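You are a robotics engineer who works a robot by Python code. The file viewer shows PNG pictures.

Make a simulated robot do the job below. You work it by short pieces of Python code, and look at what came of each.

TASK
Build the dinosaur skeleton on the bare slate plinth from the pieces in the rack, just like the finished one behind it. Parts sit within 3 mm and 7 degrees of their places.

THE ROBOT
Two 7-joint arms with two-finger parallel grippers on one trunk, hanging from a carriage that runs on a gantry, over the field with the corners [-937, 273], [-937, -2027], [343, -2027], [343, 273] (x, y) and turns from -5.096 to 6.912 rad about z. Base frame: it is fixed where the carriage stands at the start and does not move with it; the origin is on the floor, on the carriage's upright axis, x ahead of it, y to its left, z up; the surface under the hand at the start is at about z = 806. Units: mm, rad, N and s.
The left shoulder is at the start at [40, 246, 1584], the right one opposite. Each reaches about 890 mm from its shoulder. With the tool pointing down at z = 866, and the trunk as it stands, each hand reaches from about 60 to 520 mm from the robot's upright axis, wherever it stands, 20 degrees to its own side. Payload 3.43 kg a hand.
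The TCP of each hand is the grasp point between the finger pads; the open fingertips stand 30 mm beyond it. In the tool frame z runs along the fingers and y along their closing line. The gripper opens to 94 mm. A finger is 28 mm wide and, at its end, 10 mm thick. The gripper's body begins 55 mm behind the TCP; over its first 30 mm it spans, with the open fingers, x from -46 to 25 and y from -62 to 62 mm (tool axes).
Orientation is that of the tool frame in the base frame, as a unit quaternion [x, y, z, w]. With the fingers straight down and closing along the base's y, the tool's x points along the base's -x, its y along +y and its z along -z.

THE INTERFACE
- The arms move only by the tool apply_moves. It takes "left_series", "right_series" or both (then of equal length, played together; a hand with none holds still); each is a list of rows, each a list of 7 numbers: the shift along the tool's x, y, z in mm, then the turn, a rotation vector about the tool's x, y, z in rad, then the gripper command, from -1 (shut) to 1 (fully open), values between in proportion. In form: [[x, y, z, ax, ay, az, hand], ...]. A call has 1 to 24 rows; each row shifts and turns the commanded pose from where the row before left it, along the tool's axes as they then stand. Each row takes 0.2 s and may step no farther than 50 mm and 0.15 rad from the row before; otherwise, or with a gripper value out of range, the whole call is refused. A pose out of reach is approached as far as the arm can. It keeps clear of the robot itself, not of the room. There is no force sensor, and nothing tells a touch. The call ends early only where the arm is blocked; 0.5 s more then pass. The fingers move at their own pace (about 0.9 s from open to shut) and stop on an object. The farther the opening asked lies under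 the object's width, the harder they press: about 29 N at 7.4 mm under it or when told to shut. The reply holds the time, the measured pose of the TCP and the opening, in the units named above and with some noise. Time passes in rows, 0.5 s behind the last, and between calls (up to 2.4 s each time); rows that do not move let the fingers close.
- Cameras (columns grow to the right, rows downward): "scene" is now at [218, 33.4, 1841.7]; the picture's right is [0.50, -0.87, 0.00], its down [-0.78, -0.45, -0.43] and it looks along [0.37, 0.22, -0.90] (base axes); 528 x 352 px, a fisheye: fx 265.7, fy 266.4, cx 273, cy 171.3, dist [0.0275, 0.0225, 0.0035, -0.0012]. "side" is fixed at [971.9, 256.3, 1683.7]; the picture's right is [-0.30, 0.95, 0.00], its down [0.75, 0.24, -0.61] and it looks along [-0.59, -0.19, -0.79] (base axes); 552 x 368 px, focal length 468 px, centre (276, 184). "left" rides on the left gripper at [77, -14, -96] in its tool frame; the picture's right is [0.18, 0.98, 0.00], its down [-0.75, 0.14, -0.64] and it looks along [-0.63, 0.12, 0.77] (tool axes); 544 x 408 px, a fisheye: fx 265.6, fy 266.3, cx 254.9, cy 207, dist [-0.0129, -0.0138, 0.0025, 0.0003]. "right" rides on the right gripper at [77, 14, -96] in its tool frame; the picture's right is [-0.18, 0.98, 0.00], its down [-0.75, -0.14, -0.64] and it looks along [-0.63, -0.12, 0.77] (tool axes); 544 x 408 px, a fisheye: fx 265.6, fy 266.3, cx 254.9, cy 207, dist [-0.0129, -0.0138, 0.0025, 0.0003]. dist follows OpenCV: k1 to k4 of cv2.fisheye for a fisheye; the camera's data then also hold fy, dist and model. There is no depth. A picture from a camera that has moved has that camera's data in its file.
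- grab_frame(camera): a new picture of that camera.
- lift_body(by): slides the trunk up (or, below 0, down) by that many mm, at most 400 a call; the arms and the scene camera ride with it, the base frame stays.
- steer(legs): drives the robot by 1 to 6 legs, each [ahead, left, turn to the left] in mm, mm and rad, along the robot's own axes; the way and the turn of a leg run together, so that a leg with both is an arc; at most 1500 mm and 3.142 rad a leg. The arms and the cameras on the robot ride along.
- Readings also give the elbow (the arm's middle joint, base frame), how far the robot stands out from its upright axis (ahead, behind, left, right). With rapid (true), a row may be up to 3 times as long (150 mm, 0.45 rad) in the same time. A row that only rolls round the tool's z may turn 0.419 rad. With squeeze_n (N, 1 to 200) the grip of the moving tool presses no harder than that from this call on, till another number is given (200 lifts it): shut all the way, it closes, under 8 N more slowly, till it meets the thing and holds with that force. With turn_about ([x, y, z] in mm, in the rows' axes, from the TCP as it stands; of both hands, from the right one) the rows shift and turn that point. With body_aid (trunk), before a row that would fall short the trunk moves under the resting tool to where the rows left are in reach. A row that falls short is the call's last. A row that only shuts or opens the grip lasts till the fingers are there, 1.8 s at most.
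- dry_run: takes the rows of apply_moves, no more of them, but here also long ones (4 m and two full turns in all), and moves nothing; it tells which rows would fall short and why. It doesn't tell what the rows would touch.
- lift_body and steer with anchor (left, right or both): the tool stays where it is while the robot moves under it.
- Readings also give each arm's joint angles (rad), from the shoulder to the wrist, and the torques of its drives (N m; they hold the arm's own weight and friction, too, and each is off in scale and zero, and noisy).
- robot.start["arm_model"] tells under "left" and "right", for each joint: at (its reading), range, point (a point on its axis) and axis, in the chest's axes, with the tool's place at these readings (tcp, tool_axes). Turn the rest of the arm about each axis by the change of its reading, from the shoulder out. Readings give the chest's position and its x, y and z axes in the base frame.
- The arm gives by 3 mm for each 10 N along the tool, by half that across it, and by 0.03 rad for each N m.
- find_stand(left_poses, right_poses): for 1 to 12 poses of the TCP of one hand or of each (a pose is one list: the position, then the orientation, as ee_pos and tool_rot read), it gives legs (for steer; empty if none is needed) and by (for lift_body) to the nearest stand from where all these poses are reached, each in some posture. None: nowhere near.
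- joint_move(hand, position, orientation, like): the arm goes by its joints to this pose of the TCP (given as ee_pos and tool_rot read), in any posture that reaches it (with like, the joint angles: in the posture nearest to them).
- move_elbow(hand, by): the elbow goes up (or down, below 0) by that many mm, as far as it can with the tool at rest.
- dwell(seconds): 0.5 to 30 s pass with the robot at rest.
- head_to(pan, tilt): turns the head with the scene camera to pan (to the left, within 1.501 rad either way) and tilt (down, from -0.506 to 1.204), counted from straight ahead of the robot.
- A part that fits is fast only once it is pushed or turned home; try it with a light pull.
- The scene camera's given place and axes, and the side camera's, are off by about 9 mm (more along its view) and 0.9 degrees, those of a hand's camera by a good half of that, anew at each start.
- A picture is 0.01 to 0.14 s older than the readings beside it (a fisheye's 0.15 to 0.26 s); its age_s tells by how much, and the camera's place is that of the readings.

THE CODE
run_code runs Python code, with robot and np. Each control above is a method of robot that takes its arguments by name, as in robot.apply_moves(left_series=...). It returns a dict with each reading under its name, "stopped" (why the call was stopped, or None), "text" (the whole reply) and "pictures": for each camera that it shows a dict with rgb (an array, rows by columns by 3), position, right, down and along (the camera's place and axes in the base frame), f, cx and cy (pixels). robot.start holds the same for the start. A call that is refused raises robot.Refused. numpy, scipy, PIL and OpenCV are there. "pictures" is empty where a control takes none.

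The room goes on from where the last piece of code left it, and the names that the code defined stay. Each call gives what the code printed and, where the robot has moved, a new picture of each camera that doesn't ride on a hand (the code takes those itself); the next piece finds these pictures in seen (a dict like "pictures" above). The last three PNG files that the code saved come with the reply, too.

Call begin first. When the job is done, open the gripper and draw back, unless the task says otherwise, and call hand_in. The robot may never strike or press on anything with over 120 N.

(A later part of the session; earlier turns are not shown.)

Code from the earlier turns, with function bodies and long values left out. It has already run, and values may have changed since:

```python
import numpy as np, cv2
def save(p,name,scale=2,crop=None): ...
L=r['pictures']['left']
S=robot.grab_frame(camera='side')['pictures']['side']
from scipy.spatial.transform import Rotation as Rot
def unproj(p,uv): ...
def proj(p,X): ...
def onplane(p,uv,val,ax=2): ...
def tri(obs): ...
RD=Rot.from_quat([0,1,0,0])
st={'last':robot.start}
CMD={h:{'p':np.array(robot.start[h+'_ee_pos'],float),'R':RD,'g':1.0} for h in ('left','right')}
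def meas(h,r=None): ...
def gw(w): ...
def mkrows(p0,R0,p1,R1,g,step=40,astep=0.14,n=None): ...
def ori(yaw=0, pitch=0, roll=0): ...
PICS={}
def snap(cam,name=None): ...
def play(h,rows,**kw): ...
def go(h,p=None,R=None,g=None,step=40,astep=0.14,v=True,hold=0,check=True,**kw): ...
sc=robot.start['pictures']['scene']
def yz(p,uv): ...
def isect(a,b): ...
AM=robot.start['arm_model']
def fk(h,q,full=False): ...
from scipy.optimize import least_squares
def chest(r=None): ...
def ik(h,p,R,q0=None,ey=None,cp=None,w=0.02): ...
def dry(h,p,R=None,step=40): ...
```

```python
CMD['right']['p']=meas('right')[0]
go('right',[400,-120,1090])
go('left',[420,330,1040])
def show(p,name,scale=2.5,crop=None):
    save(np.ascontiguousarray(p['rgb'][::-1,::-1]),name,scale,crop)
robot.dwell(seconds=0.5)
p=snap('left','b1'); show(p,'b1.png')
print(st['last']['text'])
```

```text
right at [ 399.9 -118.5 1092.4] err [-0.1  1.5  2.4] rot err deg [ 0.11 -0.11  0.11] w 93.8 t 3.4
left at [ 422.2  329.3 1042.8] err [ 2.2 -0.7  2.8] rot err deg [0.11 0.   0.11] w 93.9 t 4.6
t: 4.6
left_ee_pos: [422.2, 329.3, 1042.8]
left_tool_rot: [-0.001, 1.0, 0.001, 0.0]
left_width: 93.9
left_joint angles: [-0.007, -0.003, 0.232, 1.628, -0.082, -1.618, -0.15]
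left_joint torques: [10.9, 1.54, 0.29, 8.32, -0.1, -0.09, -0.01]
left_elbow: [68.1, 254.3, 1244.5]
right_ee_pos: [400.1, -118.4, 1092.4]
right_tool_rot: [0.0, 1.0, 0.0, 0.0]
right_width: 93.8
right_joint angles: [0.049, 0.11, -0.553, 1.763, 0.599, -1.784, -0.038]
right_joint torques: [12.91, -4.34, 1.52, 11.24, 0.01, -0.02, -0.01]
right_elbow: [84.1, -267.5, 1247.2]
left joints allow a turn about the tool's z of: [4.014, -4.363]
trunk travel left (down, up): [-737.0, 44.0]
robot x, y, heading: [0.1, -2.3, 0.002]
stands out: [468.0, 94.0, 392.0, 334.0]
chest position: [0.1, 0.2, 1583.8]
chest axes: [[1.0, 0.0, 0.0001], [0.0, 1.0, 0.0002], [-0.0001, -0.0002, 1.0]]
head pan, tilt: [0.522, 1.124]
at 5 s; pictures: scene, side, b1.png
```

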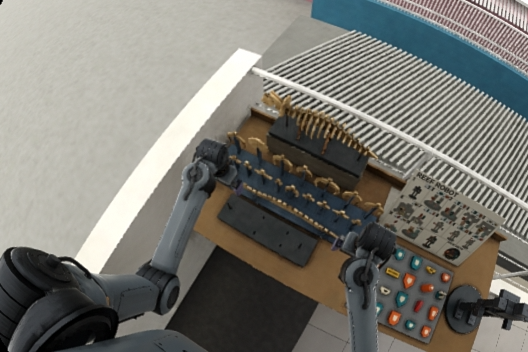

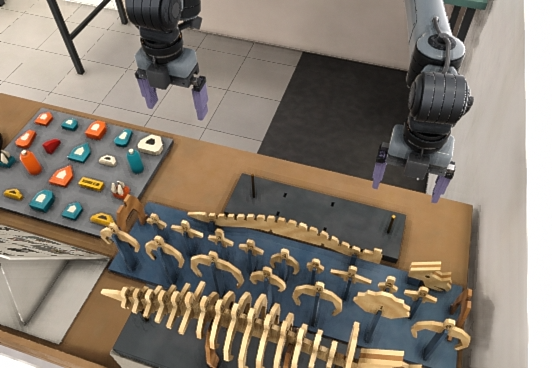

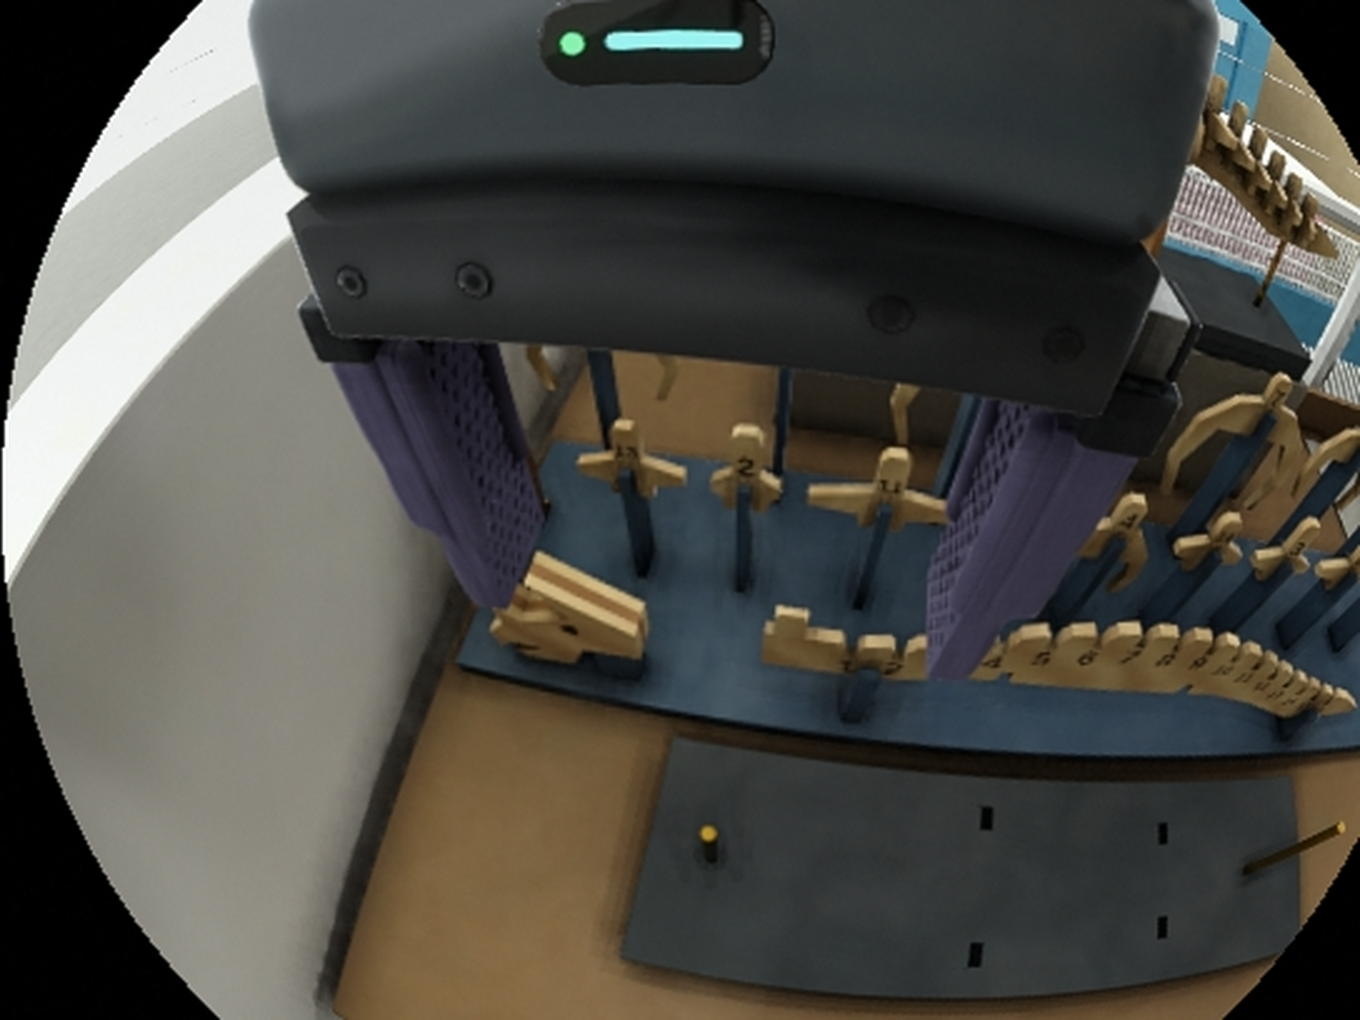

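```python
def dwell(s=0.5):
    r=robot.dwell(seconds=s); st['last']=r; return r
for i in range(4):
    dwell(); print(meas('left')[0],st['last']['left_tool_rot'],meas('right')[0],st['last']['t'])
for i in range(3): go('left')
go('left',[420,330,1030]); dwell(); print(meas('left')[0])
go('left',[420,330,1040]); dwell(); print(meas('left')[0])
go('left',[420,300,1040]); dwell(); print(meas('left')[0])
go('left',[420,330,1040]); dwell(); print(meas('left')[0])
```

```text
[ 422.2  329.3 1042.8] [0.0, 1.0, 0.0, 0.0] [ 399.9 -118.6 1092.3] 5.6
[ 422.2  329.3 1042.8] [0.0, 1.0, 0.0, 0.0] [ 399.9 -118.6 1092.4] 6.1
[ 422.2  329.4 1042.8] [0.0, 1.0, 0.0, 0.0] [ 399.9 -118.6 1092.4] 6.6
[ 422.2  329.4 1042.8] [0.0, 1.0, 0.0, 0.0] [ 399.9 -118.6 1092.4] 7.1
left at [ 422.2  329.4 1042.8] err [ 2.2 -0.6  2.8] rot err deg [0. 0. 0.] w 93.9 t 7.4
left at [ 422.2  329.4 1042.8] err [ 2.2 -0.6  2.8] rot err deg [0. 0. 0.] w 93.9 t 7.7
left at [ 422.2  329.3 1042.8] err [ 2.2 -0.7  2.8] rot err deg [0. 0. 0.] w 93.9 t 8.0
left at [ 421.7  330.3 1030.8] err [1.7 0.3 0.8] rot err deg [0. 0. 0.] w 93.9 t 8.7
[ 421.4  330.1 1030.7]
left at [ 421.9  328.4 1040. ] err [ 1.9 -1.6  0. ] rot err deg [0. 0. 0.] w 93.9 t 9.8
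[ 422.3  328.5 1040.4]
left at [ 421.7  300.2 1041.2] err [1.7 0.2 1.2] rot err deg [0.11 0.   0.  ] w 93.9 t 10.9
[ 420.9  299.1 1041.5]
left at [ 420.4  330.2 1039.9] err [ 0.4  0.2 -0.1] rot err deg [-0.11  0.    0.  ] w 93.9 t 12.0
[ 420.5  330.7 1040.1]
at 12 s; pictures: scene, side
```

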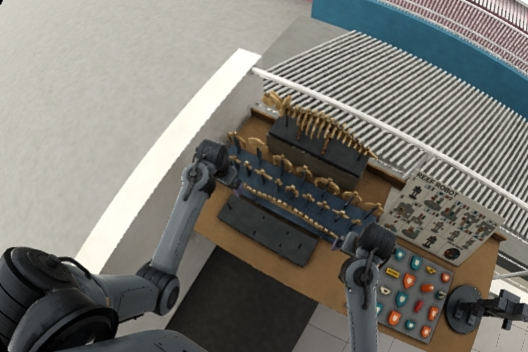

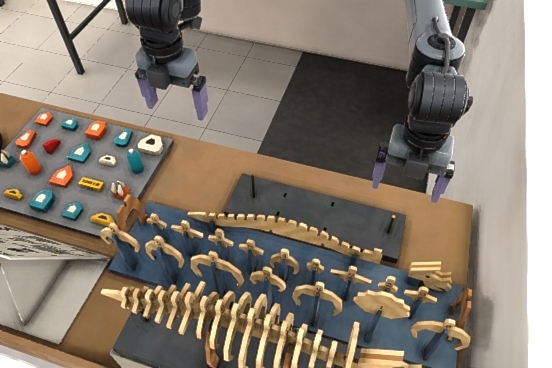

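```python
def fine(h,p,R=None,tol=0.35,atol=0.25,n=6,v=True,gain=0.8,maxoff=6):
    p=np.array(p,float); c=CMD[h]; R=R or TGT.get(h,(None,c['R']))[1]
    TGT[h]=(p,R)
    for i in range(n):
        mp,mR=meas(h); e=p-mp; er=(R*mR.inv()).as_rotvec()
        if np.abs(e).max()<tol and np.degrees(np.abs(er).max())<atol: break
        newp=c['p']+gain*e
        off=newp-p
        if np.abs(off).max()>maxoff: newp=p+np.clip(off,-maxoff,maxoff)
        Rn=Rot.from_rotvec(gain*er*(np.degrees(np.abs(er))>0.12))*c['R']
        go(h,newp,Rn,v=False,hold=1,check=False)
    mp,mR=meas(h)
    if v: print(h,'fine',i,mp,'err',mp-p,np.degrees((mR*R.inv()).as_rotvec()),'cmd off',c['p']-p,'w',st['last'][h+'_width'])
TGT={}
def to(h,p,R=None,g=None,f=True,v=True,**kw):
    R=R or TGT.get(h,(None,CMD[h]['R']))[1]
    go(h,p,R,g,v=v and not f,hold=1,**kw); TGT[h]=(np.array(p,float),R)
    if f: fine(h,p,R,v=v)
def steer(ah,le,tu=0):
    c0,A0=chest(); r=robot.steer(legs=[[ah,le,tu]]); st['last']=r; dwell(); c1,A1=chest()
    if r['stopped']: print(r['text'])
    D=Rot.from_matrix(A1@A0.T)
    for h in CMD:
        CMD[h]['p']=D.apply(CMD[h]['p']-c0)+c1; CMD[h]['R']=D*CMD[h]['R']; TGT.pop(h,None)
    print('chest',c1,A1[0],st['last']['robot x, y, heading'])
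def lift(by):
    c0,A0=chest(); r=robot.lift_body(by=by); st['last']=r; dwell(); c1,A1=chest()
    if r['stopped']: print(r['text'])
    for h in CMD: CMD[h]['p']=CMD[h]['p']+c1-c0; TGT.pop(h,None)
    print('chest',c1)
to('left',[420,300,1040],RD); dwell(); b2=snap('left','b2')
steer(110,0)
print(meas('left'),CMD['left']['p'])
to('left',[420,300,1040],RD); dwell(); b3=snap('left','b3')
g2=cv2.cvtColor(b2['rgb'],cv2.COLOR_RGB2GRAY);g3=cv2.cvtColor(b3['rgb'],cv2.COLOR_RGB2GRAY)
m=np.zeros_like(g2);m[10:230,30:330]=255
pt=cv2.goodFeaturesToTrack(g2,30,0.05,10,mask=m); p2,s_,e_=cv2.calcOpticalFlowPyrLK(g2,g3,pt,None)
print(np.c_[pt[:,0],(p2-pt)[:,0]]); print(b2['position'],b3['position'])
```

```text
left fine 4 [ 420.   300.2 1039.9] err [ 0.   0.2 -0.1] [0. 0. 0.] cmd off [ 0.32 -0.16 -0.24] w 93.9
chest [ 109.8   -0.4 1583.7] [1. 0. 0.] [109.1, 2.1, -0.002]
(array([ 530.4,  300.1, 1039.9]), Rotation.from_matrix(array([[-1.,  0.,  0.],
                            [ 0.,  1.,  0.],
                            [ 0.,  0., -1.]]))) [ 530.12  299.34 1039.76]
left fine 5 [ 419.6  301.1 1039.4] err [-0.4  1.1 -0.6] [0. 0. 0.] cmd off [-1.36 -0.8  -1.12] w 93.9
[[ 36.   140.    -0.09   0.91]
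 [ 66.   152.    -0.23   1.05]
 [260.   170.    -0.51   1.07]
 [250.   168.    -1.8    0.95]
 [243.   218.    -0.13   1.05]
 [110.   162.    -0.21   1.14]
 [ 64.   204.    -0.08   0.87]
 [ 93.   157.    -0.19   1.13]
 [171.   207.    -0.39   0.88]
 [ 66.   194.     0.04   0.75]
 [ 45.   145.    -0.06   0.99]
 [129.   160.     0.17   0.56]
 [ 78.   158.    -0.21   1.08]
 [173.   159.    -0.16   0.99]
 [ 56.   149.    -0.22   1.02]
 [289.    82.    -0.57   1.28]
 [184.   207.    -0.47   0.86]
 [193.   157.    -0.7    1.26]
 [213.   157.    -0.49   0.97]
 [ 88.   195.    -0.14   0.84]
 [256.   219.    -0.49   0.8 ]
 [ 54.   190.    -0.     0.74]
 [219.   217.    -0.3    0.91]
 [234.   157.    -0.58   1.08]
 [ 77.   196.     0.01   0.81]
 [293.   224.    -0.94   0.77]
 [314.   161.    -0.63   0.96]
 [206.   229.    -0.16   0.87]
 [ 32.   203.    -0.05   0.79]
 [224.   155.    -0.52   0.97]]
[ 343.4  285.5 1135.1] [ 343.   286.1 1135.7]
at 23 s; pictures: scene, side
```

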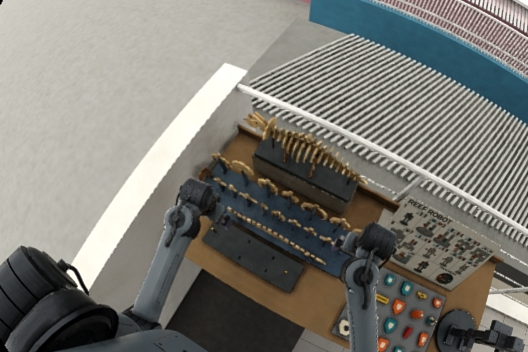

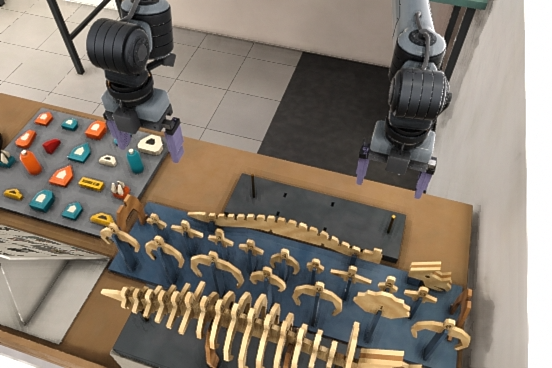

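```python
to('right',[470,-200,1060],RD,f=False)
poses=[([420,200,1000],(0,0)),([440,150,980],(0,-20)),([400,230,1000],(45,0)),([400,230,980],(90,0)),([400,130,990],(90,15)),([400,150,1000],(0,10)),([400,100,1000],(-45,0)),([400,130,980],(-90,0)),([400,230,990],(-90,15)),([380,250,970],(0,15))]
for i,(p_,o) in enumerate(poses):
    try:
        to('left',p_,ori(*o),f=False); dwell(1.0); snap('left',f'c{i}')
    except RuntimeError as e: print(i,e)
def sheet(names,fn,cols=3,scale=1,flip=True):
    ims=[(PICS[n]['rgb'] if isinstance(n,str) else n) for n in names]
    ims=[im[::-1,::-1] if flip else im for im in ims]
    while len(ims)%cols: ims.append(np.zeros_like(ims[0]))
    save(np.vstack([np.hstack(ims[i:i+cols]) for i in range(0,len(ims),cols)]),fn,scale)
sheet([f'c{i}' for i in range(10) if f'c{i}' in PICS],'sheet.png',3)
```

```text
right at [ 470.1 -199.7 1062.4] err [0.1 0.3 2.4] rot err deg [0. 0. 0.] w 93.8 t 24.3
left at [ 418.5  201.8 1000.7] err [-1.5  1.8  0.7] rot err deg [0. 0. 0.] w 93.9 t 25.5
left at [438.8 149.8 979.5] err [-1.2 -0.2 -0.5] rot err deg [ 0.   -0.08  0.  ] w 93.9 t 27.7
left at [ 402.   232.  1001.1] err [2.  2.  1.1] rot err deg [ 0.09 -0.21 -0.08] w 93.9 t 30.7
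left at [402.7 230.  977.9] err [ 2.7  0.  -2.1] rot err deg [-0.16 -0.16  0.16] w 93.9 t 33.4
left at [399.7 128.6 991.4] err [-0.3 -1.4  1.4] rot err deg [-0.06 -0.13 -0.26] w 93.9 t 35.8
left at [ 400.4  150.4 1000.7] err [0.4 0.4 0.7] rot err deg [0.11 0.13 0.01] w 93.9 t 39.6
left at [ 400.9  100.4 1000.1] err [0.9 0.4 0.1] rot err deg [ 0.06 -0.15  0.08] w 93.9 t 42.4
left at [401.3 130.  980.2] err [1.3 0.  0.2] rot err deg [ 0.08 -0.24 -0.16] w 93.9 t 45.0
left at [400.8 230.4 989.8] err [ 0.8  0.4 -0.2] rot err deg [ 0.05  0.16 -0.02] w 93.9 t 47.2
left at [380.3 249.8 971.3] err [ 0.3 -0.2  1.3] rot err deg [ 0.13  0.41 -0.1 ] w 93.9 t 51.1
at 52 s; pictures: scene, side, sheet.png
```

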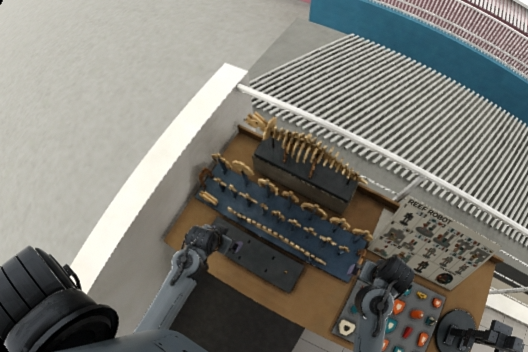

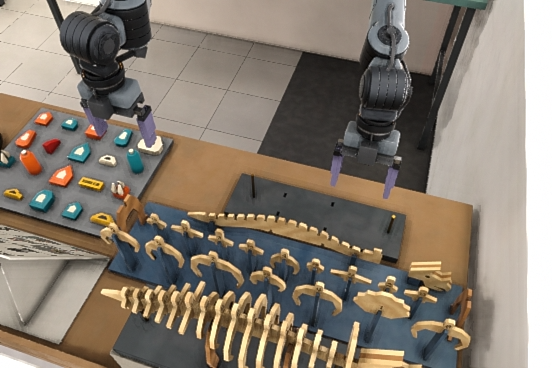

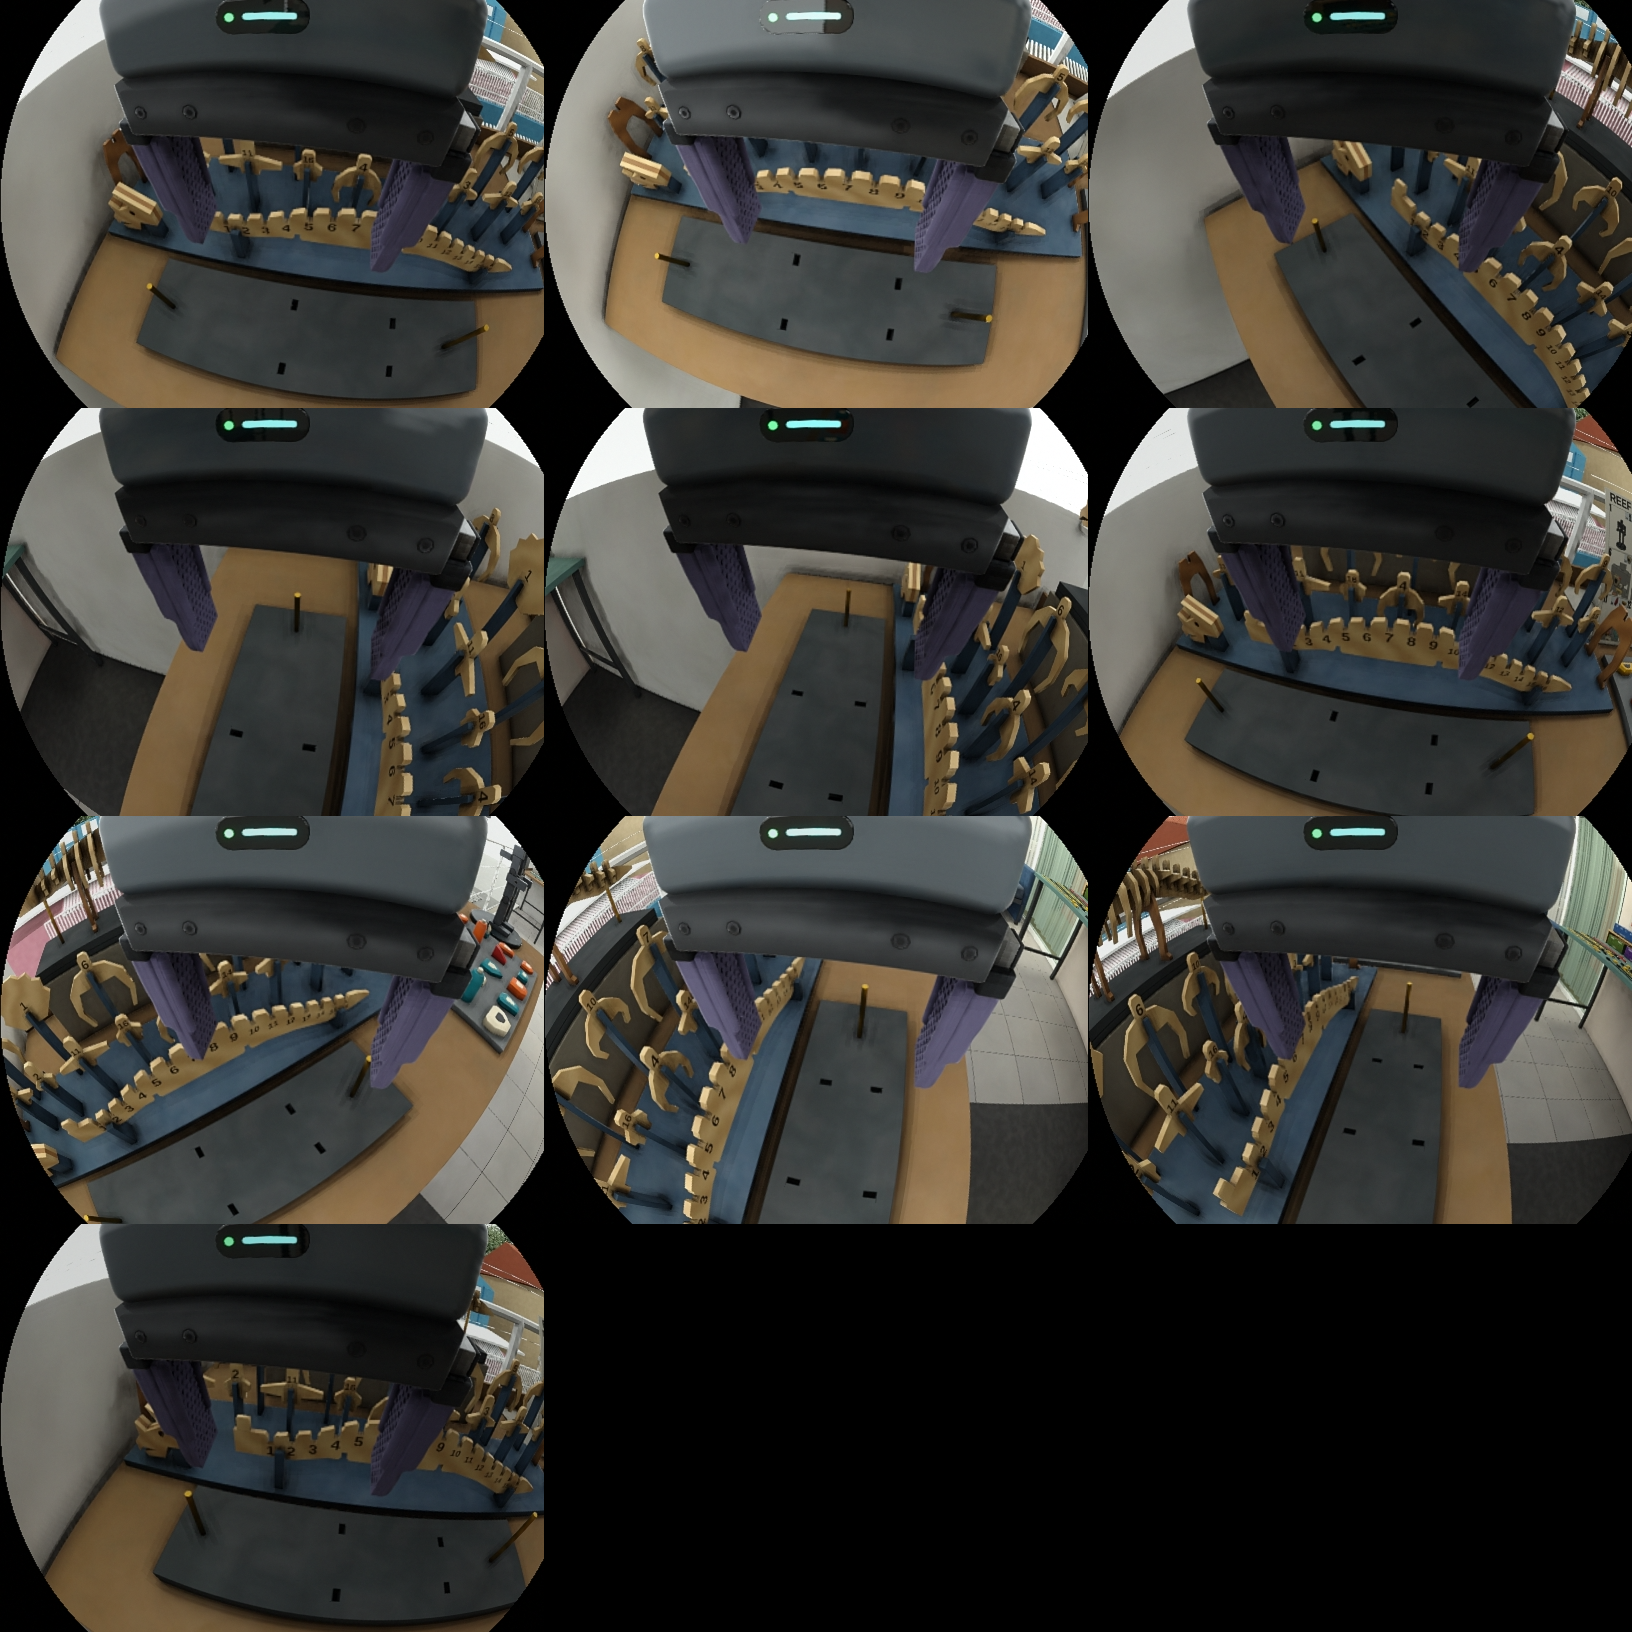

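```python
def uf(x,y,s=1,ox=0,oy=0): return np.array([543-((x+0.5)/s-0.5+ox),407-((y+0.5)/s-0.5+oy)])
CAL={'left':np.zeros(6),'right':np.zeros(6)}
def corr(p,c=None):
    if 'cam' not in p: return p
    c=CAL[p['cam']] if c is None else c
    M=np.array([p['right'],p['down'],p['along']]).T
    U,_,Vt=np.linalg.svd(M); M=U@Vt
    q=dict(p); q.pop('cam'); M2=M@Rot.from_rotvec(c[3:6]).as_matrix()
    q['position']=np.array(p['position'])+M@c[:3]; q['right'],q['down'],q['along']=M2.T
    return q
F0={'sFa':onplane(PICS['c0'],uf(294,304),826)[0],'sFb':onplane(PICS['c0'],uf(281,368),826)[0],'sRa':onplane(PICS['c0'],uf(392,323),826)[0],'sRb':onplane(PICS['c0'],uf(388,371),826)[0],
 'pF':tri([(PICS['c0'],uf(149,286)),(PICS['c3'],uf(297,595-408))])[0],'pR':tri([(PICS['c0'],uf(486,327)),(PICS['c7'],uf(864-544,986-816))])[0]}
print(F0)
from scipy import ndimage as ndi
def blob(p,uv,kind,rad=12):
    u,v=int(round(uv[0])),int(round(uv[1]))
    if not(8<u<536 and 6<v<402): return None
    x0,y0=max(u-rad,0),max(v-rad,0); a=p['rgb'][y0:v+rad+1,x0:u+rad+1].astype(float)
    if kind=='dark':
        g=a.mean(2); bg=np.median(g)
        if bg<35 or g.min()>0.5*bg: return None
        w=np.clip((bg-g)/(bg-g.min()),0,1)
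    else:
        g=a[...,0]+a[...,1]-2*a[...,2]
        if g.max()<190: return None
        w=np.clip((g-0.55*g.max())/(0.45*g.max()),0,1)
    lab,n=ndi.label(w>0.35)
    if n==0: return None
    best=None
    for i in range(1,n+1):
        m=lab==i
        if m.sum()<4 or m[0].any() or m[-1].any() or m[:,0].any() or m[:,-1].any(): continue
        m=ndi.binary_dilation(m); ww=np.clip(w-0.15,0,None)*m; yy,xx=np.mgrid[:a.shape[0],:a.shape[1]]
        c=np.array([(ww*xx).sum()/ww.sum()+x0,(ww*yy).sum()/ww.sum()+y0])
        if best is None or np.linalg.norm(c-uv)<np.linalg.norm(best-uv): best=c
    return best
def collect(names,F,rad=14):
    obs=[]
    for n in names:
        p=corr(PICS[n])
        for k,X in F.items():
            uv=proj(p,X)[0]; b=blob(p,uv,'dark' if k[0]=='s' else 'y',rad)
            if b is not None: obs.append((n,k,b))
    return obs
def bundle(obs,F,cams=('left',)):
    ks=list(F)
    def f(x):
        cs={h:np.r_[x[6*i:6*i+3],x[6*i+3:6*i+6]/300] for i,h in enumerate(cams)}; P=x[6*len(cams):].reshape(-1,3); cache={}
        e=[]
        for n,k,uv in obs:
            if n not in cache: cache[n]=corr(PICS[n],cs.get(PICS[n]['cam']))
            e+=list(proj(cache[n],P[ks.index(k)])[0]-uv)
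        return np.r_[e,0.02*x[:6*len(cams)]]
    s=least_squares(f,np.r_[np.zeros(6*len(cams)),np.array([F[k] for k in ks]).ravel()],loss='soft_l1',f_scale=0.5)
    x=s.x
    return {h:np.r_[x[6*i:6*i+3],x[6*i+3:6*i+6]/300] for i,h in enumerate(cams)},dict(zip(ks,x[6*len(cams):].reshape(-1,3))),f(x)[:2*len(obs)].reshape(-1,2)
names=['b1','b2','b3']+[f'c{i}' for i in range(10)]
obs=collect(names,F0); cs,F1,res=bundle(obs,F0); CAL.update(cs)
obs=collect(names,F1,10); cs,F1,res=bundle(obs,F1); CAL.update(cs)
print(cs['left'][:3],np.degrees(cs['left'][3:])); print(F1)
for n in names: print(n,[(k,tuple(np.round(e,1).tolist())) for (m,k,uv),e in zip(obs,res) if m==n])
```

```text
{'sFa': array([427.92, 197.49, 826.  ]), 'sFb': array([357.97, 197.5 , 826.  ]), 'sRa': array([419.38,  90.07, 826.  ]), 'sRb': array([366.  ,  90.65, 826.  ]), 'pF': array([392.63, 327.09, 885.51]), 'pR': array([390.07,  34.09, 915.55])}
[ 1.02 -1.9  -2.71] [-0.19 -0.35  0.44]
{'sFa': array([426.29, 197.42, 820.61]), 'sFb': array([355.22, 198.41, 820.17]), 'sRa': array([416.43,  88.04, 821.38]), 'sRb': array([362.32,  88.67, 820.88]), 'pF': array([391.88, 330.06, 882.18]), 'pR': array([388.29,  23.22, 903.04])}
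b1 [('sFa', (-0.1, 0.6)), ('sFb', (-0.1, 0.6)), ('sRa', (-0.1, 0.5)), ('sRb', (-0.1, 0.5)), ('pF', (-0.2, 1.1))]
b2 [('sFa', (0.2, 0.3)), ('sFb', (0.1, 0.4)), ('sRa', (0.1, 0.2)), ('sRb', (0.1, 0.3)), ('pF', (0.5, 0.8)), ('pR', (-0.1, 0.5))]
b3 [('sFa', (-0.0, -0.3)), ('sFb', (-0.2, -0.2)), ('sRa', (-0.0, -0.4)), ('sRb', (-0.1, -0.2)), ('pF', (0.1, -0.4)), ('pR', (0.1, -0.1))]
c0 [('sFa', (0.3, -0.7)), ('sFb', (0.4, -0.7)), ('sRa', (0.2, -1.0)), ('sRb', (0.4, -0.9)), ('pF', (0.5, -0.4)), ('pR', (0.3, -0.9))]
c1 [('sFa', (-0.6, -0.1)), ('sFb', (-0.6, -0.2)), ('sRa', (-0.3, -0.2)), ('sRb', (-0.3, -0.2)), ('pF', (-0.5, -0.2)), ('pR', (0.2, -0.1))]
c2 [('sFa', (-0.3, 0.9)), ('sFb', (-0.3, 1.1)), ('pF', (-0.5, 1.2))]
c3 [('sFa', (1.3, 0.1)), ('sFb', (1.1, 0.3)), ('pF', (1.4, -0.0))]
c4 [('sFa', (0.0, 0.2)), ('sFb', (0.1, 0.1)), ('sRa', (-0.0, 0.6)), ('sRb', (0.1, 0.6))]
c5 [('sFa', (-0.0, 0.0)), ('sFb', (-0.0, -0.0)), ('sRa', (-0.1, 0.0)), ('sRb', (-0.1, 0.0)), ('pF', (0.2, 0.5)), ('pR', (-0.0, 0.7))]
c6 [('sFa', (0.2, 0.6)), ('sFb', (0.0, 0.2)), ('sRa', (-0.0, 0.8)), ('sRb', (-0.1, 0.6)), ('pR', (-1.3, 0.8))]
c7 [('sFa', (0.2, -0.2)), ('sFb', (0.2, -0.3)), ('sRa', (0.3, -0.3)), ('sRb', (0.3, -0.6)), ('pR', (0.1, -0.5))]
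c8 [('sFa', (0.1, -0.2)), ('sFb', (0.2, -0.5)), ('sRa', (0.3, -0.3)), ('sRb', (0.4, -0.6))]
c9 [('sFa', (-1.8, -0.7)), ('sFb', (-2.0, -0.4)), ('sRa', (-1.2, -0.3)), ('sRb', (-1.2, -0.1)), ('pF', (-2.0, -0.7))]
at 52 s; pictures: none, as the robot has not moved
```

```python
for n in names:
    p=PICS[n]; M=np.array([p['right'],p['down'],p['along']]).T
    print(n,p['tR'].inv().apply(p['position']-p['tp']), (p['tR'].inv().as_matrix()@M)[:,2].round(4).tolist(), np.round(p['cp']-p['tp'],1), p['age_s'])
def posefit(p,ob,F,wt=0.3,wr=0.3):
    # correction of the whole hand: shift (base) and turn about the wrist
    q0=corr(p); c=p['tp']
    def mk(x):
        q=dict(q0); D=Rot.from_rotvec(np.radians(x[3:]/5)); q['position']=D.apply(q0['position']-c)+c+x[:3]
        for k in ('right','down','along'): q[k]=D.apply(q0[k])
        return q
    s=least_squares(lambda x:np.r_[np.concatenate([proj(mk(x),F[k])[0]-uv for k,uv in ob]),wt*x[:3],wr*x[3:]],np.zeros(6))
    return mk(s.x),s.x[:3],s.x[3:]/5,np.abs(s.fun[:-6]).max()
for n in names:
    q,t,r,e=posefit(PICS[n],[(k,uv) for m,k,uv in obs if m==n],F1,0.1,0.1); print(n,t,r,round(e,2))
```

```text
b1 [ 78.13 -13.46 -94.33] [-0.6316, 0.1159, 0.7664] [-2.2  0.7 -2.8] 0.179
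b2 [ 76.6 -14.5 -95.2] [-0.6312, 0.1182, 0.7665] [ 0.3 -0.2 -0.1] 0.162
b3 [ 76.8 -14.8 -96.2] [-0.6311, 0.1183, 0.7665] [-1.2 -1.7 -0.6] 0.161
c0 [ 76.  -14.1 -95.9] [-0.6316, 0.1188, 0.7662] [ 1.4 -1.9 -0.7] 0.167
c1 [ 76.23 -12.42 -97.32] [-0.6321, 0.1188, 0.7658] [0.7 0.4 0.6] 0.167
c2 [ 78.86 -13.08 -96.52] [-0.6322, 0.1178, 0.7659] [-2.1 -1.9 -1.1] 0.167
c3 [ 76.26 -13.86 -98.46] [-0.6289, 0.1166, 0.7687] [-2.5 -0.1  2.1] 0.184
c4 [ 76.6  -13.41 -95.14] [-0.6305, 0.1185, 0.7672] [ 0.1  1.3 -1.5] 0.187
c5 [ 77.19 -14.28 -95.77] [-0.6338, 0.1192, 0.7642] [-0.4 -0.5 -0.6] 0.183
c6 [ 77.63 -14.54 -95.41] [-0.6294, 0.1186, 0.768] [-0.9 -0.2 -0.1] 0.166
c7 [ 76.48 -14.68 -96.16] [-0.6332, 0.1158, 0.7653] [-1.2  0.1 -0.3] 0.166
c8 [ 75.92 -14.77 -97.08] [-0.6319, 0.1176, 0.7662] [-1.1 -0.4  0.2] 0.166
c9 [ 77.62 -12.81 -96.29] [-0.6327, 0.1186, 0.7652] [-0.4  0.1 -1.4] 0.182
b1 [1.1  0.02 0.15] [-0.02  0.03 -0.1 ] 0.06
b2 [0.76 0.28 0.74] [ 0.05  0.1  -0.02] 0.12
b3 [-0.13 -0.13 -0.06] [0.02 0.08 0.04] 0.14
c0 [-0.3  -0.21 -0.  ] [ 0.13  0.19 -0.05] 0.14
c1 [-0.16 -0.83 -0.75] [ 0.13 -0.02 -0.02] 0.17
c2 [0.74 0.34 0.43] [ 0.11 -0.06 -0.12] 0.08
c3 [-1.28  0.04 -0.32] [ 0.01 -0.    0.05] 0.08
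c4 [-0.17  1.2   0.05] [-0.25 -0.01  0.02] 0.09
c5 [ 0.95 -0.5   0.2 ] [0.15 0.31 0.09] 0.14
c6 [-1.09 -0.89  1.44] [ 0.16 -0.4   0.01] 0.21
c7 [-0.28  0.08 -0.38] [ 0.07 -0.17  0.03] 0.16
c8 [-0.7  -0.1  -0.46] [ 0.1  -0.28  0.06] 0.1
c9 [ 0.06 -1.91 -0.34] [ 0.04  0.07 -0.02] 0.13
at 52 s; pictures: none, as the robot has not moved
```

```python
def nominal(h):
    s=1 if h=='left' else -1
    al=np.array([-0.6313,0.1181*s,0.7666]); ri=np.array([0.1841*s,0.9829,0]); al/=np.linalg.norm(al); ri-=al*(ri@al); ri/=np.linalg.norm(ri)
    return np.array([77,-14*s,-96.]),np.c_[ri,np.cross(al,ri),al]
print(nominal('left'),nominal('right'))
def corr(p,c=None):
    if 'cam' not in p: return p
    c=CAL[p['cam']] if c is None else c
    t,M0=nominal(p['cam']); Rt=p['tR'].as_matrix()
    M=Rt@M0
    q=dict(p); q.pop('cam'); M2=M@Rot.from_rotvec(c[3:6]).as_matrix()
    q['position']=p['tp']+Rt@t+M@c[:3]; q['right'],q['down'],q['along']=M2.T
    return q
obs=collect(names,F1,10); cs,F2,res=bundle(obs,F1); CAL.update(cs)
print(cs['left'][:3],np.degrees(cs['left'][3:])); print(F2)
for n in names: print(n,[(k,tuple(np.round(e,1).tolist())) for (m,k,uv),e in zip(obs,res) if m==n])
for i in range(5):
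    p=snap('left'); print(p['position'],p['along'].tolist())
```

```text
(array([ 77., -14., -96.]), array([[ 0.18, -0.75, -0.63],
       [ 0.98,  0.14,  0.12],
       [ 0.  , -0.64,  0.77]])) (array([ 77.,  14., -96.]), array([[-0.18, -0.75, -0.63],
       [ 0.98, -0.14, -0.12],
       [-0.  , -0.64,  0.77]]))
[-0.89  2.04 -5.45] [-0.02 -0.02  0.63]
{'sFa': array([427.28, 197.78, 822.77]), 'sFb': array([355.67, 198.56, 822.41]), 'sRa': array([417.48,  87.22, 822.72]), 'sRb': array([362.85,  87.81, 822.64]), 'pF': array([392.73, 330.7 , 885.01]), 'pR': array([389.42,  20.29, 903.75])}
b1 [('sFa', (0.6, -0.4)), ('sFb', (0.7, -0.3)), ('sRa', (0.3, -0.5)), ('sRb', (0.3, -0.6)), ('pF', (0.6, -0.1))]
b2 [('sFa', (0.2, 0.7)), ('sFb', (0.0, 0.7)), ('sRa', (0.0, 0.6)), ('sRb', (-0.1, 0.6)), ('pF', (0.1, 0.9)), ('pR', (-0.1, 0.6))]
b3 [('sFa', (-0.2, -0.1)), ('sFb', (-0.3, -0.1)), ('sRa', (-0.4, -0.3)), ('sRb', (-0.5, -0.2)), ('pF', (-0.2, -0.2)), ('pR', (-0.4, -0.2))]
c0 [('sFa', (0.2, 0.2)), ('sFb', (0.0, 0.3)), ('sRa', (0.1, -0.1)), ('sRb', (0.1, 0.1)), ('pF', (-0.4, -0.0)), ('pR', (0.1, 0.0))]
c1 [('sFa', (1.2, 0.6)), ('sFb', (1.1, 0.4)), ('sRa', (0.9, 0.4)), ('sRb', (0.9, 0.1)), ('pF', (0.8, 0.5)), ('pR', (0.5, 0.1))]
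c2 [('sFa', (0.2, -0.3)), ('sFb', (0.4, -0.3)), ('pF', (0.4, -0.2))]
c3 [('sFa', (0.6, -0.3)), ('sFb', (1.0, -0.0)), ('pF', (0.5, 0.3))]
c4 [('sFa', (-0.3, -0.3)), ('sFb', (-0.3, -0.6)), ('sRa', (-0.3, -0.2)), ('sRb', (-0.4, -0.3))]
c5 [('sFa', (-0.4, 0.8)), ('sFb', (-0.6, 0.9)), ('sRa', (-0.4, 0.7)), ('sRb', (-0.4, 0.8)), ('pF', (-0.9, 0.7)), ('pR', (-0.4, 0.5))]
c6 [('sFa', (-0.0, -0.8)), ('sFb', (-0.1, -0.9)), ('sRa', (-0.2, -0.8)), ('sRb', (-0.2, -0.8)), ('pR', (-1.6, -0.9))]
c7 [('sFa', (-0.0, 0.0)), ('sFb', (0.2, -0.1)), ('sRa', (-0.1, -0.1)), ('sRb', (-0.1, -0.3)), ('pR', (0.2, -0.4))]
c8 [('sFa', (0.0, 0.5)), ('sFb', (-0.1, 0.3)), ('sRa', (-0.1, 0.4)), ('sRb', (-0.1, 0.3))]
c9 [('sFa', (-0.1, -0.2)), ('sFb', (-0.0, -0.1)), ('sRa', (-0.1, -0.2)), ('sRb', (-0.0, -0.1)), ('pF', (-0.6, -0.7))]
[ 281.   237.1 1045. ] [0.8053, 0.1185, -0.5809]
[ 281.   237.1 1045. ] [0.8053, 0.1185, -0.5809]
[ 281.   237.1 1045. ] [0.8053, 0.1185, -0.5809]
[ 281.   237.1 1045. ] [0.8053, 0.1185, -0.5809]
[ 281.   237.1 1045. ] [0.8053, 0.1185, -0.5809]
at 52 s; pictures: none, as the robot has not moved
```

```python
WP=[1,0,0];WR=[1,0,0]
def toolpose(p):
    t,M0=nominal(p['cam']); M=np.array([p['right'],p['down'],p['along']]).T
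    Rp=Rot.from_matrix(M@M0.T); pp=np.array(p['position'])-Rp.apply(t)
    P=WP[0]*p['tp']+WP[1]*pp+WP[2]*p['cp']
    Rr=Rot.from_rotvec(WR[1]*(Rp*p['tR'].inv()).as_rotvec()+WR[2]*(p['cR']*p['tR'].inv()).as_rotvec())*p['tR']
    return P,Rr,pp,Rp
def corr(p,c=None):
    if 'cam' not in p: return p
    c=CAL[p['cam']] if c is None else c
    t,M0=nominal(p['cam']); P,Rr=toolpose(p)[:2]; Rt=Rr.as_matrix()
    M=Rt@M0
    q=dict(p); q.pop('cam'); M2=M@Rot.from_rotvec(c[3:6]).as_matrix()
    q['position']=P+Rt@t+M@c[:3]; q['right'],q['down'],q['along']=M2.T
    return q
for n in names:
    p=PICS[n];_,_,pp,Rp=toolpose(p); print(n,pp-p['tp'],np.degrees((Rp*p['tR'].inv()).as_rotvec()),'| cmd',p['cp']-p['tp'],np.degrees((p['cR']*p['tR'].inv()).as_rotvec()))
for wp,wr in [([1,0,0],)*2,([0,1,0],)*2,([0,0,1],)*2,([.5,.5,0],)*2,([.5,0,.5],)*2,([0,.5,.5],)*2,([.34,.33,.33],)*2,([1,0,0],[0,0,1]),([.5,.5,0],[0,0,1]),([.7,.3,0],[.7,.3,0])]:
    WP[:]=wp;WR[:]=wr
    cs,F_,res=bundle(obs,F1); print(wp,wr,np.sqrt((res**2).mean()).round(3),cs['left'][:3],np.degrees(cs['left'][3:]),F_['sFa'])
```

```text
b1 [-1.07  0.28 -1.67] [-0.11 -0.02 -0.06] | cmd [-2.2  0.7 -2.8] [-0.11  0.   -0.11]
b2 [ 0.4  -0.49 -0.8 ] [-0.02 -0.    0.04] | cmd [ 0.32 -0.16 -0.14] [0. 0. 0.]
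b3 [ 0.19 -0.76  0.2 ] [ 0.05  0.01 -0.03] | cmd [-1.16 -1.7  -0.62] [0. 0. 0.]
c0 [ 1.04 -0.01 -0.05] [-0.02 -0.04  0.09] | cmd [ 1.4 -1.9 -0.7] [0. 0. 0.]
c1 [1.3  1.68 1.03] [ 0.08 -0.05 -0.1 ] | cmd [0.7 0.4 0.6] [ 0.11  0.08 -0.02]
c2 [-1.85 -0.62  0.6 ] [ 0.03 -0.07  0.  ] | cmd [-2.1 -1.9 -1.1] [-0.15  0.06  0.08]
c3 [0.03 0.44 2.2 ] [-0.21  0.06 -0.21] | cmd [-2.5 -0.1  2.1] [ 0.    0.16 -0.24]
c4 [-0.63  0.54 -0.82] [-0.05 -0.03  0.05] | cmd [ 0.1  1.3 -1.5] [0.06 0.13 0.26]
c5 [ 0.12 -0.14  0.07] [ 0.1  -0.19  0.  ] | cmd [-0.4 -0.5 -0.6] [-0.09 -0.13 -0.24]
c6 [-0.94  0.27 -0.77] [ 0.14  0.06 -0.02] | cmd [-0.9 -0.2 -0.1] [ 0.09  0.21 -0.23]
c7 [-0.96 -0.77  0.3 ] [-0.12  0.03 -0.18] | cmd [-1.2  0.1 -0.3] [-0.08  0.24 -0.16]
c8 [-0.82 -0.83  1.4 ] [-0.04 -0.06 -0.08] | cmd [-1.1 -0.4  0.2] [-0.13 -0.24  0.03]
c9 [-0.53  1.25  0.32] [-0.05 -0.12  0.07] | cmd [-0.4  0.1 -1.4] [-0.13 -0.41  0.1 ]
[1, 0, 0] [1, 0, 0] 0.479 [-0.89  2.04 -5.45] [-0.02 -0.02  0.63] [427.28 197.78 822.77]
[0, 1, 0] [0, 1, 0] 0.575 [ 1.02 -1.9  -2.71] [-0.19 -0.35  0.44] [426.29 197.42 820.61]
[0, 0, 1] [0, 0, 1] 0.816 [ 0.8  -1.69 -5.85] [-0.57 -0.17  0.39] [426.05 197.7  822.08]
[0.5, 0.5, 0] [0.5, 0.5, 0] 0.379 [-0.03  0.11 -4.13] [-0.1  -0.15  0.52] [426.78 197.59 821.6 ]
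[0.5, 0, 0.5] [0.5, 0, 0.5] 0.44 [-0.01  0.17 -5.75] [-0.31 -0.08  0.44] [426.6  197.64 822.54]
[0, 0.5, 0.5] [0, 0.5, 0.5] 0.591 [ 0.95 -1.63 -3.92] [-0.32 -0.28  0.42] [426.13 197.55 821.3 ]
[0.34, 0.33, 0.33] [0.34, 0.33, 0.33] 0.408 [ 0.4  -0.39 -4.6 ] [-0.24 -0.17  0.44] [426.54 197.61 821.82]
[1, 0, 0] [0, 0, 1] 0.47 [ 0.36  0.48 -6.56] [-0.43 -0.33  0.65] [427.1  197.4  823.99]
[0.5, 0.5, 0] [0, 0, 1] 0.452 [ 0.65 -1.15 -5.47] [-0.48 -0.36  0.61] [426.64 197.37 822.66]
[0.7, 0.3, 0] [0.7, 0.3, 0] 0.38 [-0.5   0.96 -4.78] [-0.06 -0.07  0.56] [427.   197.68 822.05]
at 52 s; pictures: none, as the robot has not moved
```

```python
WP[:]=[.5,.35,.15];WR[:]=[.5,.35,.15]
cs,F1,res=bundle(obs,F1); CAL.update(cs); print(np.sqrt((res**2).mean()),cs,F1)
to('left',[400,150,900],RD,f=False); dwell(1)
P0=np.array([400,150,900.]); log=[]
def vis(p,keys=('sFa','sRa')):
    q=dict(p); q['tp']=P0;q['cp']=P0;q['tR']=RD;q['cR']=RD
    t,M0=nominal('left'); q['position']=P0+RD.apply(t); q['right'],q['down'],q['along']=(RD.as_matrix()@M0).T
    q=corr(q); out=[]
    for k in keys:
        b=blob(q,proj(corr(p),F1[k])[0],'dark',16)
        out.append(F1[k]-onplane(q,b,F1[k][2])[0])
    return np.mean(out,0)[:2]
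seq=[(0,0),(0,0)]+[(0,.4*i) for i in range(1,6)]+[(0,2-.4*i) for i in range(1,6)]+[(.4*i,0) for i in range(1,6)]+[(2-.4*i,0) for i in range(1,6)]+[(0,5),(0,0),(0,-5),(0,0),(5,0),(0,0),(-5,0),(0,0)]
for dx,dy in seq:
    go('left',P0+[dx,dy,0],v=False,hold=2,check=False); p=snap('left')
    print('cmd',np.array([dx,dy]),'vis',vis(p),'read',p['tp']-P0,'pic',toolpose(p)[2]-P0)
show(p,'x.png',2)
```

```text
0.3570636799458581 {'left': array([ 0.07,  0.16, -4.58, -0.  , -0.  ,  0.01])} {'sFa': array([426.76, 197.62, 821.87]), 'sFb': array([355.38, 198.42, 821.51]), 'sRa': array([417.09,  87.52, 822.19]), 'sRb': array([362.68,  88.08, 821.95]), 'pF': array([391.99, 330.34, 883.89]), 'pR': array([389.  ,  21.53, 903.64])}
left at [400.8 149.6 900.8] err [ 0.8 -0.4  0.8] rot err deg [ 0.23 -0.23 -0.11] w 93.9 t 53.4
cmd [0 0] vis [ 2.35 -1.95] read [ 1.1 -0.7  1. ] pic [ 0.53 -1.14  0.96]
cmd [0 0] vis [ 2.35 -1.95] read [ 1.1 -0.7  1. ] pic [ 0.54 -1.04  0.97]
cmd [0.  0.4] vis [ 2.37 -1.93] read [ 1.1 -0.7  1. ] pic [ 0.54 -1.04  0.97]
Traceback (most recent call last):
  File "code17", line 17, in <module>
    print('cmd',np.array([dx,dy]),'vis',vis(p),'read',p['tp']-P0,'pic',toolpose(p)[2]-P0)
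                                        ~~~^^^
  File "code17", line 12, in vis
    out.append(F1[k]-onplane(q,b,F1[k][2])[0])
                     ~~~~~~~^^^^^^^^^^^^^^
  File "code2", line 32, in onplane
    d=unproj(p,uv); o=np.array(p['position'])
  File "code2", line 7, in unproj
    x=(uv[:,0]-p['cx'])/fx; y=(uv[:,1]-p['cy'])/fy
                               ~~^^^^^
IndexError: index 1 is out of bounds for axis 1 with size 1
at 57 s; pictures: scene, side
```

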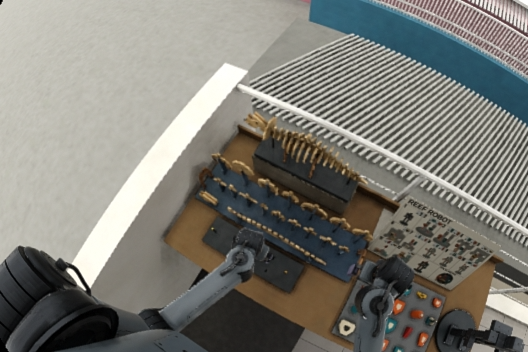

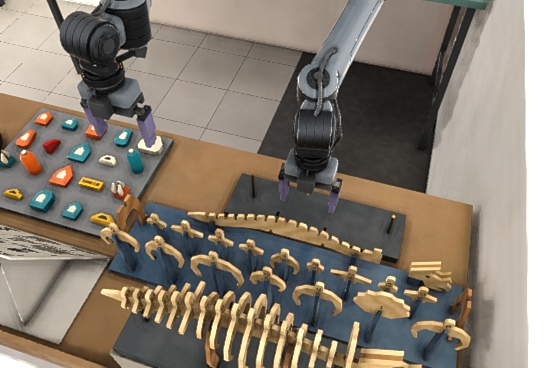

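```python
show(p,'x.png',2)
def vis(p,keys=('sFa','sRa','sFb','sRb')):
    q=dict(p); q['tp']=P0;q['cp']=P0;q['tR']=RD;q['cR']=RD
    t,M0=nominal('left'); q['position']=P0+RD.apply(t); q['right'],q['down'],q['along']=(RD.as_matrix()@M0).T
    q=corr(q); out=[]
    for k in keys:
        b=blob(q,proj(corr(p),F1[k])[0],'dark',16)
        out.append(F1[k]-onplane(q,b,F1[k][2])[0] if b is not None else np.full(3,np.nan))
    return np.array(out)[:,:2].ravel()
for dx,dy in seq[4:]:
    go('left',P0+[dx,dy,0],v=False,hold=2,check=False); p=snap('left')
    print('cmd',np.array([dx,dy]),'vis',vis(p),'read',p['tp']-P0,'pic',toolpose(p)[2]-P0)
```

```text
cmd [0.  1.2] vis [2.15 0.46 7.82 0.27 2.42 0.38 2.21 0.86] read [ 1.   1.2 -0.1] pic [ 1.11 -0.52 -0.79]
cmd [0.  1.6] vis [0.86 1.23  nan  nan 1.1  1.22 0.89 1.66] read [1.  2.8 0.8] pic [0.96 0.87 0.65]
cmd [0. 2.] vis [2.12 2.04 7.88 1.07 2.08 2.01 1.9  1.9 ] read [2.3 1.9 1.3] pic [0.32 1.97 1.18]
cmd [0.  1.6] vis [2.22 2.12 7.89 1.25 2.13 2.09 1.99 1.94] read [2.3 2.  1.3] pic [0.44 1.96 1.2 ]
cmd [0.  1.2] vis [2.24 2.07 7.88 1.22 2.13 2.05 2.   1.9 ] read [2.4 1.9 1.3] pic [0.44 1.97 1.2 ]
cmd [0.  0.8] vis [1.99 0.76  nan  nan 1.84 0.66 1.7  0.56] read [2.3 0.4 1.6] pic [0.63 0.23 1.2 ]
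cmd [0.  0.4] vis [1.83 0.7   nan  nan 1.76 0.64 1.61 0.53] read [2.3 0.3 1.6] pic [0.63 0.08 1.19]
cmd [0. 0.] vis [1.87 0.74  nan  nan 1.77 0.66 1.63 0.56] read [2.3 0.4 1.6] pic [0.63 0.08 1.19]
cmd [0.4 0. ] vis [1.84 0.75  nan  nan 1.77 0.67 1.63 0.57] read [2.3 0.4 1.6] pic [0.63 0.08 1.19]
cmd [0.8 0. ] vis [ 2.43 -0.14  4.38 -2.26  2.37 -0.2   2.16 -0.31] read [1.7 0.  1.7] pic [ 2.06 -0.44  1.6 ]
cmd [1.2 0. ] vis [ 3.11  0.23  8.01 -0.54  3.01  0.16  2.82  0.01] read [3.3 1.4 0.2] pic [2.52 0.44 1.03]
cmd [1.6 0. ] vis [ 3.35  0.32  8.2  -0.32  3.23  0.25  3.02  0.1 ] read [3.2 1.4 0.2] pic [2.43 0.35 1.03]
cmd [2. 0.] vis [ 3.32  0.35  8.19 -0.38  3.26  0.29  2.98  0.13] read [3.2 1.4 0.2] pic [2.42 0.46 1.03]
cmd [1.6 0. ] vis [ 3.35  0.34  8.21 -0.38  3.22  0.26  3.01  0.11] read [3.2 1.4 0.2] pic [2.42 0.46 1.03]
cmd [1.2 0. ] vis [ 3.32  0.37  8.19 -0.35  3.23  0.28  3.    0.13] read [3.2 1.4 0.2] pic [2.42 0.46 1.03]
cmd [0.8 0. ] vis [ 2.26 -0.24  3.94 -2.51  2.19 -0.32  1.97 -0.38] read [1.8 0.  0.1] pic [ 1.98 -0.71  0.92]
cmd [0.4 0. ] vis [ 2.4  -0.14  4.65 -2.16  2.35 -0.2   2.14 -0.28] read [1.8 0.  0.1] pic [ 1.97 -0.62  0.91]
cmd [0. 0.] vis [1.79 0.68  nan  nan 1.73 0.63 1.52 0.56] read [0.3 1.  0.9] pic [1.54 0.74 0.26]
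cmd [0 5] vis [1.56 5.01  nan  nan 1.19 5.04 0.9  4.36] read [-0.3  6.1  0.6] pic [0.12 4.55 0.86]
cmd [0 0] vis [ 1.87 -0.41  2.7  -3.39  1.7  -0.54  1.57 -0.76] read [1.5 0.6 0.7] pic [0.9  0.13 1.04]
cmd [ 0 -5] vis [ 2.43 -5.34  2.16 -5.96  2.2  -5.31  1.98 -5.52] read [-0.2 -4.4  1. ] pic [ 0.84 -4.36  1.19]
cmd [0 0] vis [ 0.71 -0.08   nan   nan  0.74 -0.17  0.53 -0.21] read [ 0.7 -1.1  1.1] pic [ 0.54 -0.12  1.37]
cmd [5 0] vis [ 6.57 -0.12  9.24 -0.87  6.43 -0.17  6.14 -0.34] read [ 6.5 -0.8  0.4] pic [ 5.64 -0.11  1.17]
cmd [0 0] vis [0.86 0.41  nan  nan 0.82 0.35 0.57 0.2 ] read [1.  0.4 1.3] pic [-0.33 -0.08  0.11]
cmd [-5  0] vis [-3.06  0.21   nan   nan -3.13  0.13 -3.32  0.  ] read [-3.9  0.4  0.1] pic [-3.88  0.72  0.83]
cmd [0 0] vis [ 3.05 -0.63  4.9  -2.5   2.98 -0.73  2.82 -0.78] read [ 1.3 -0.2  0.4] pic [ 0.73 -0.05  0.08]
at 76 s; pictures: scene, side, x.png
```

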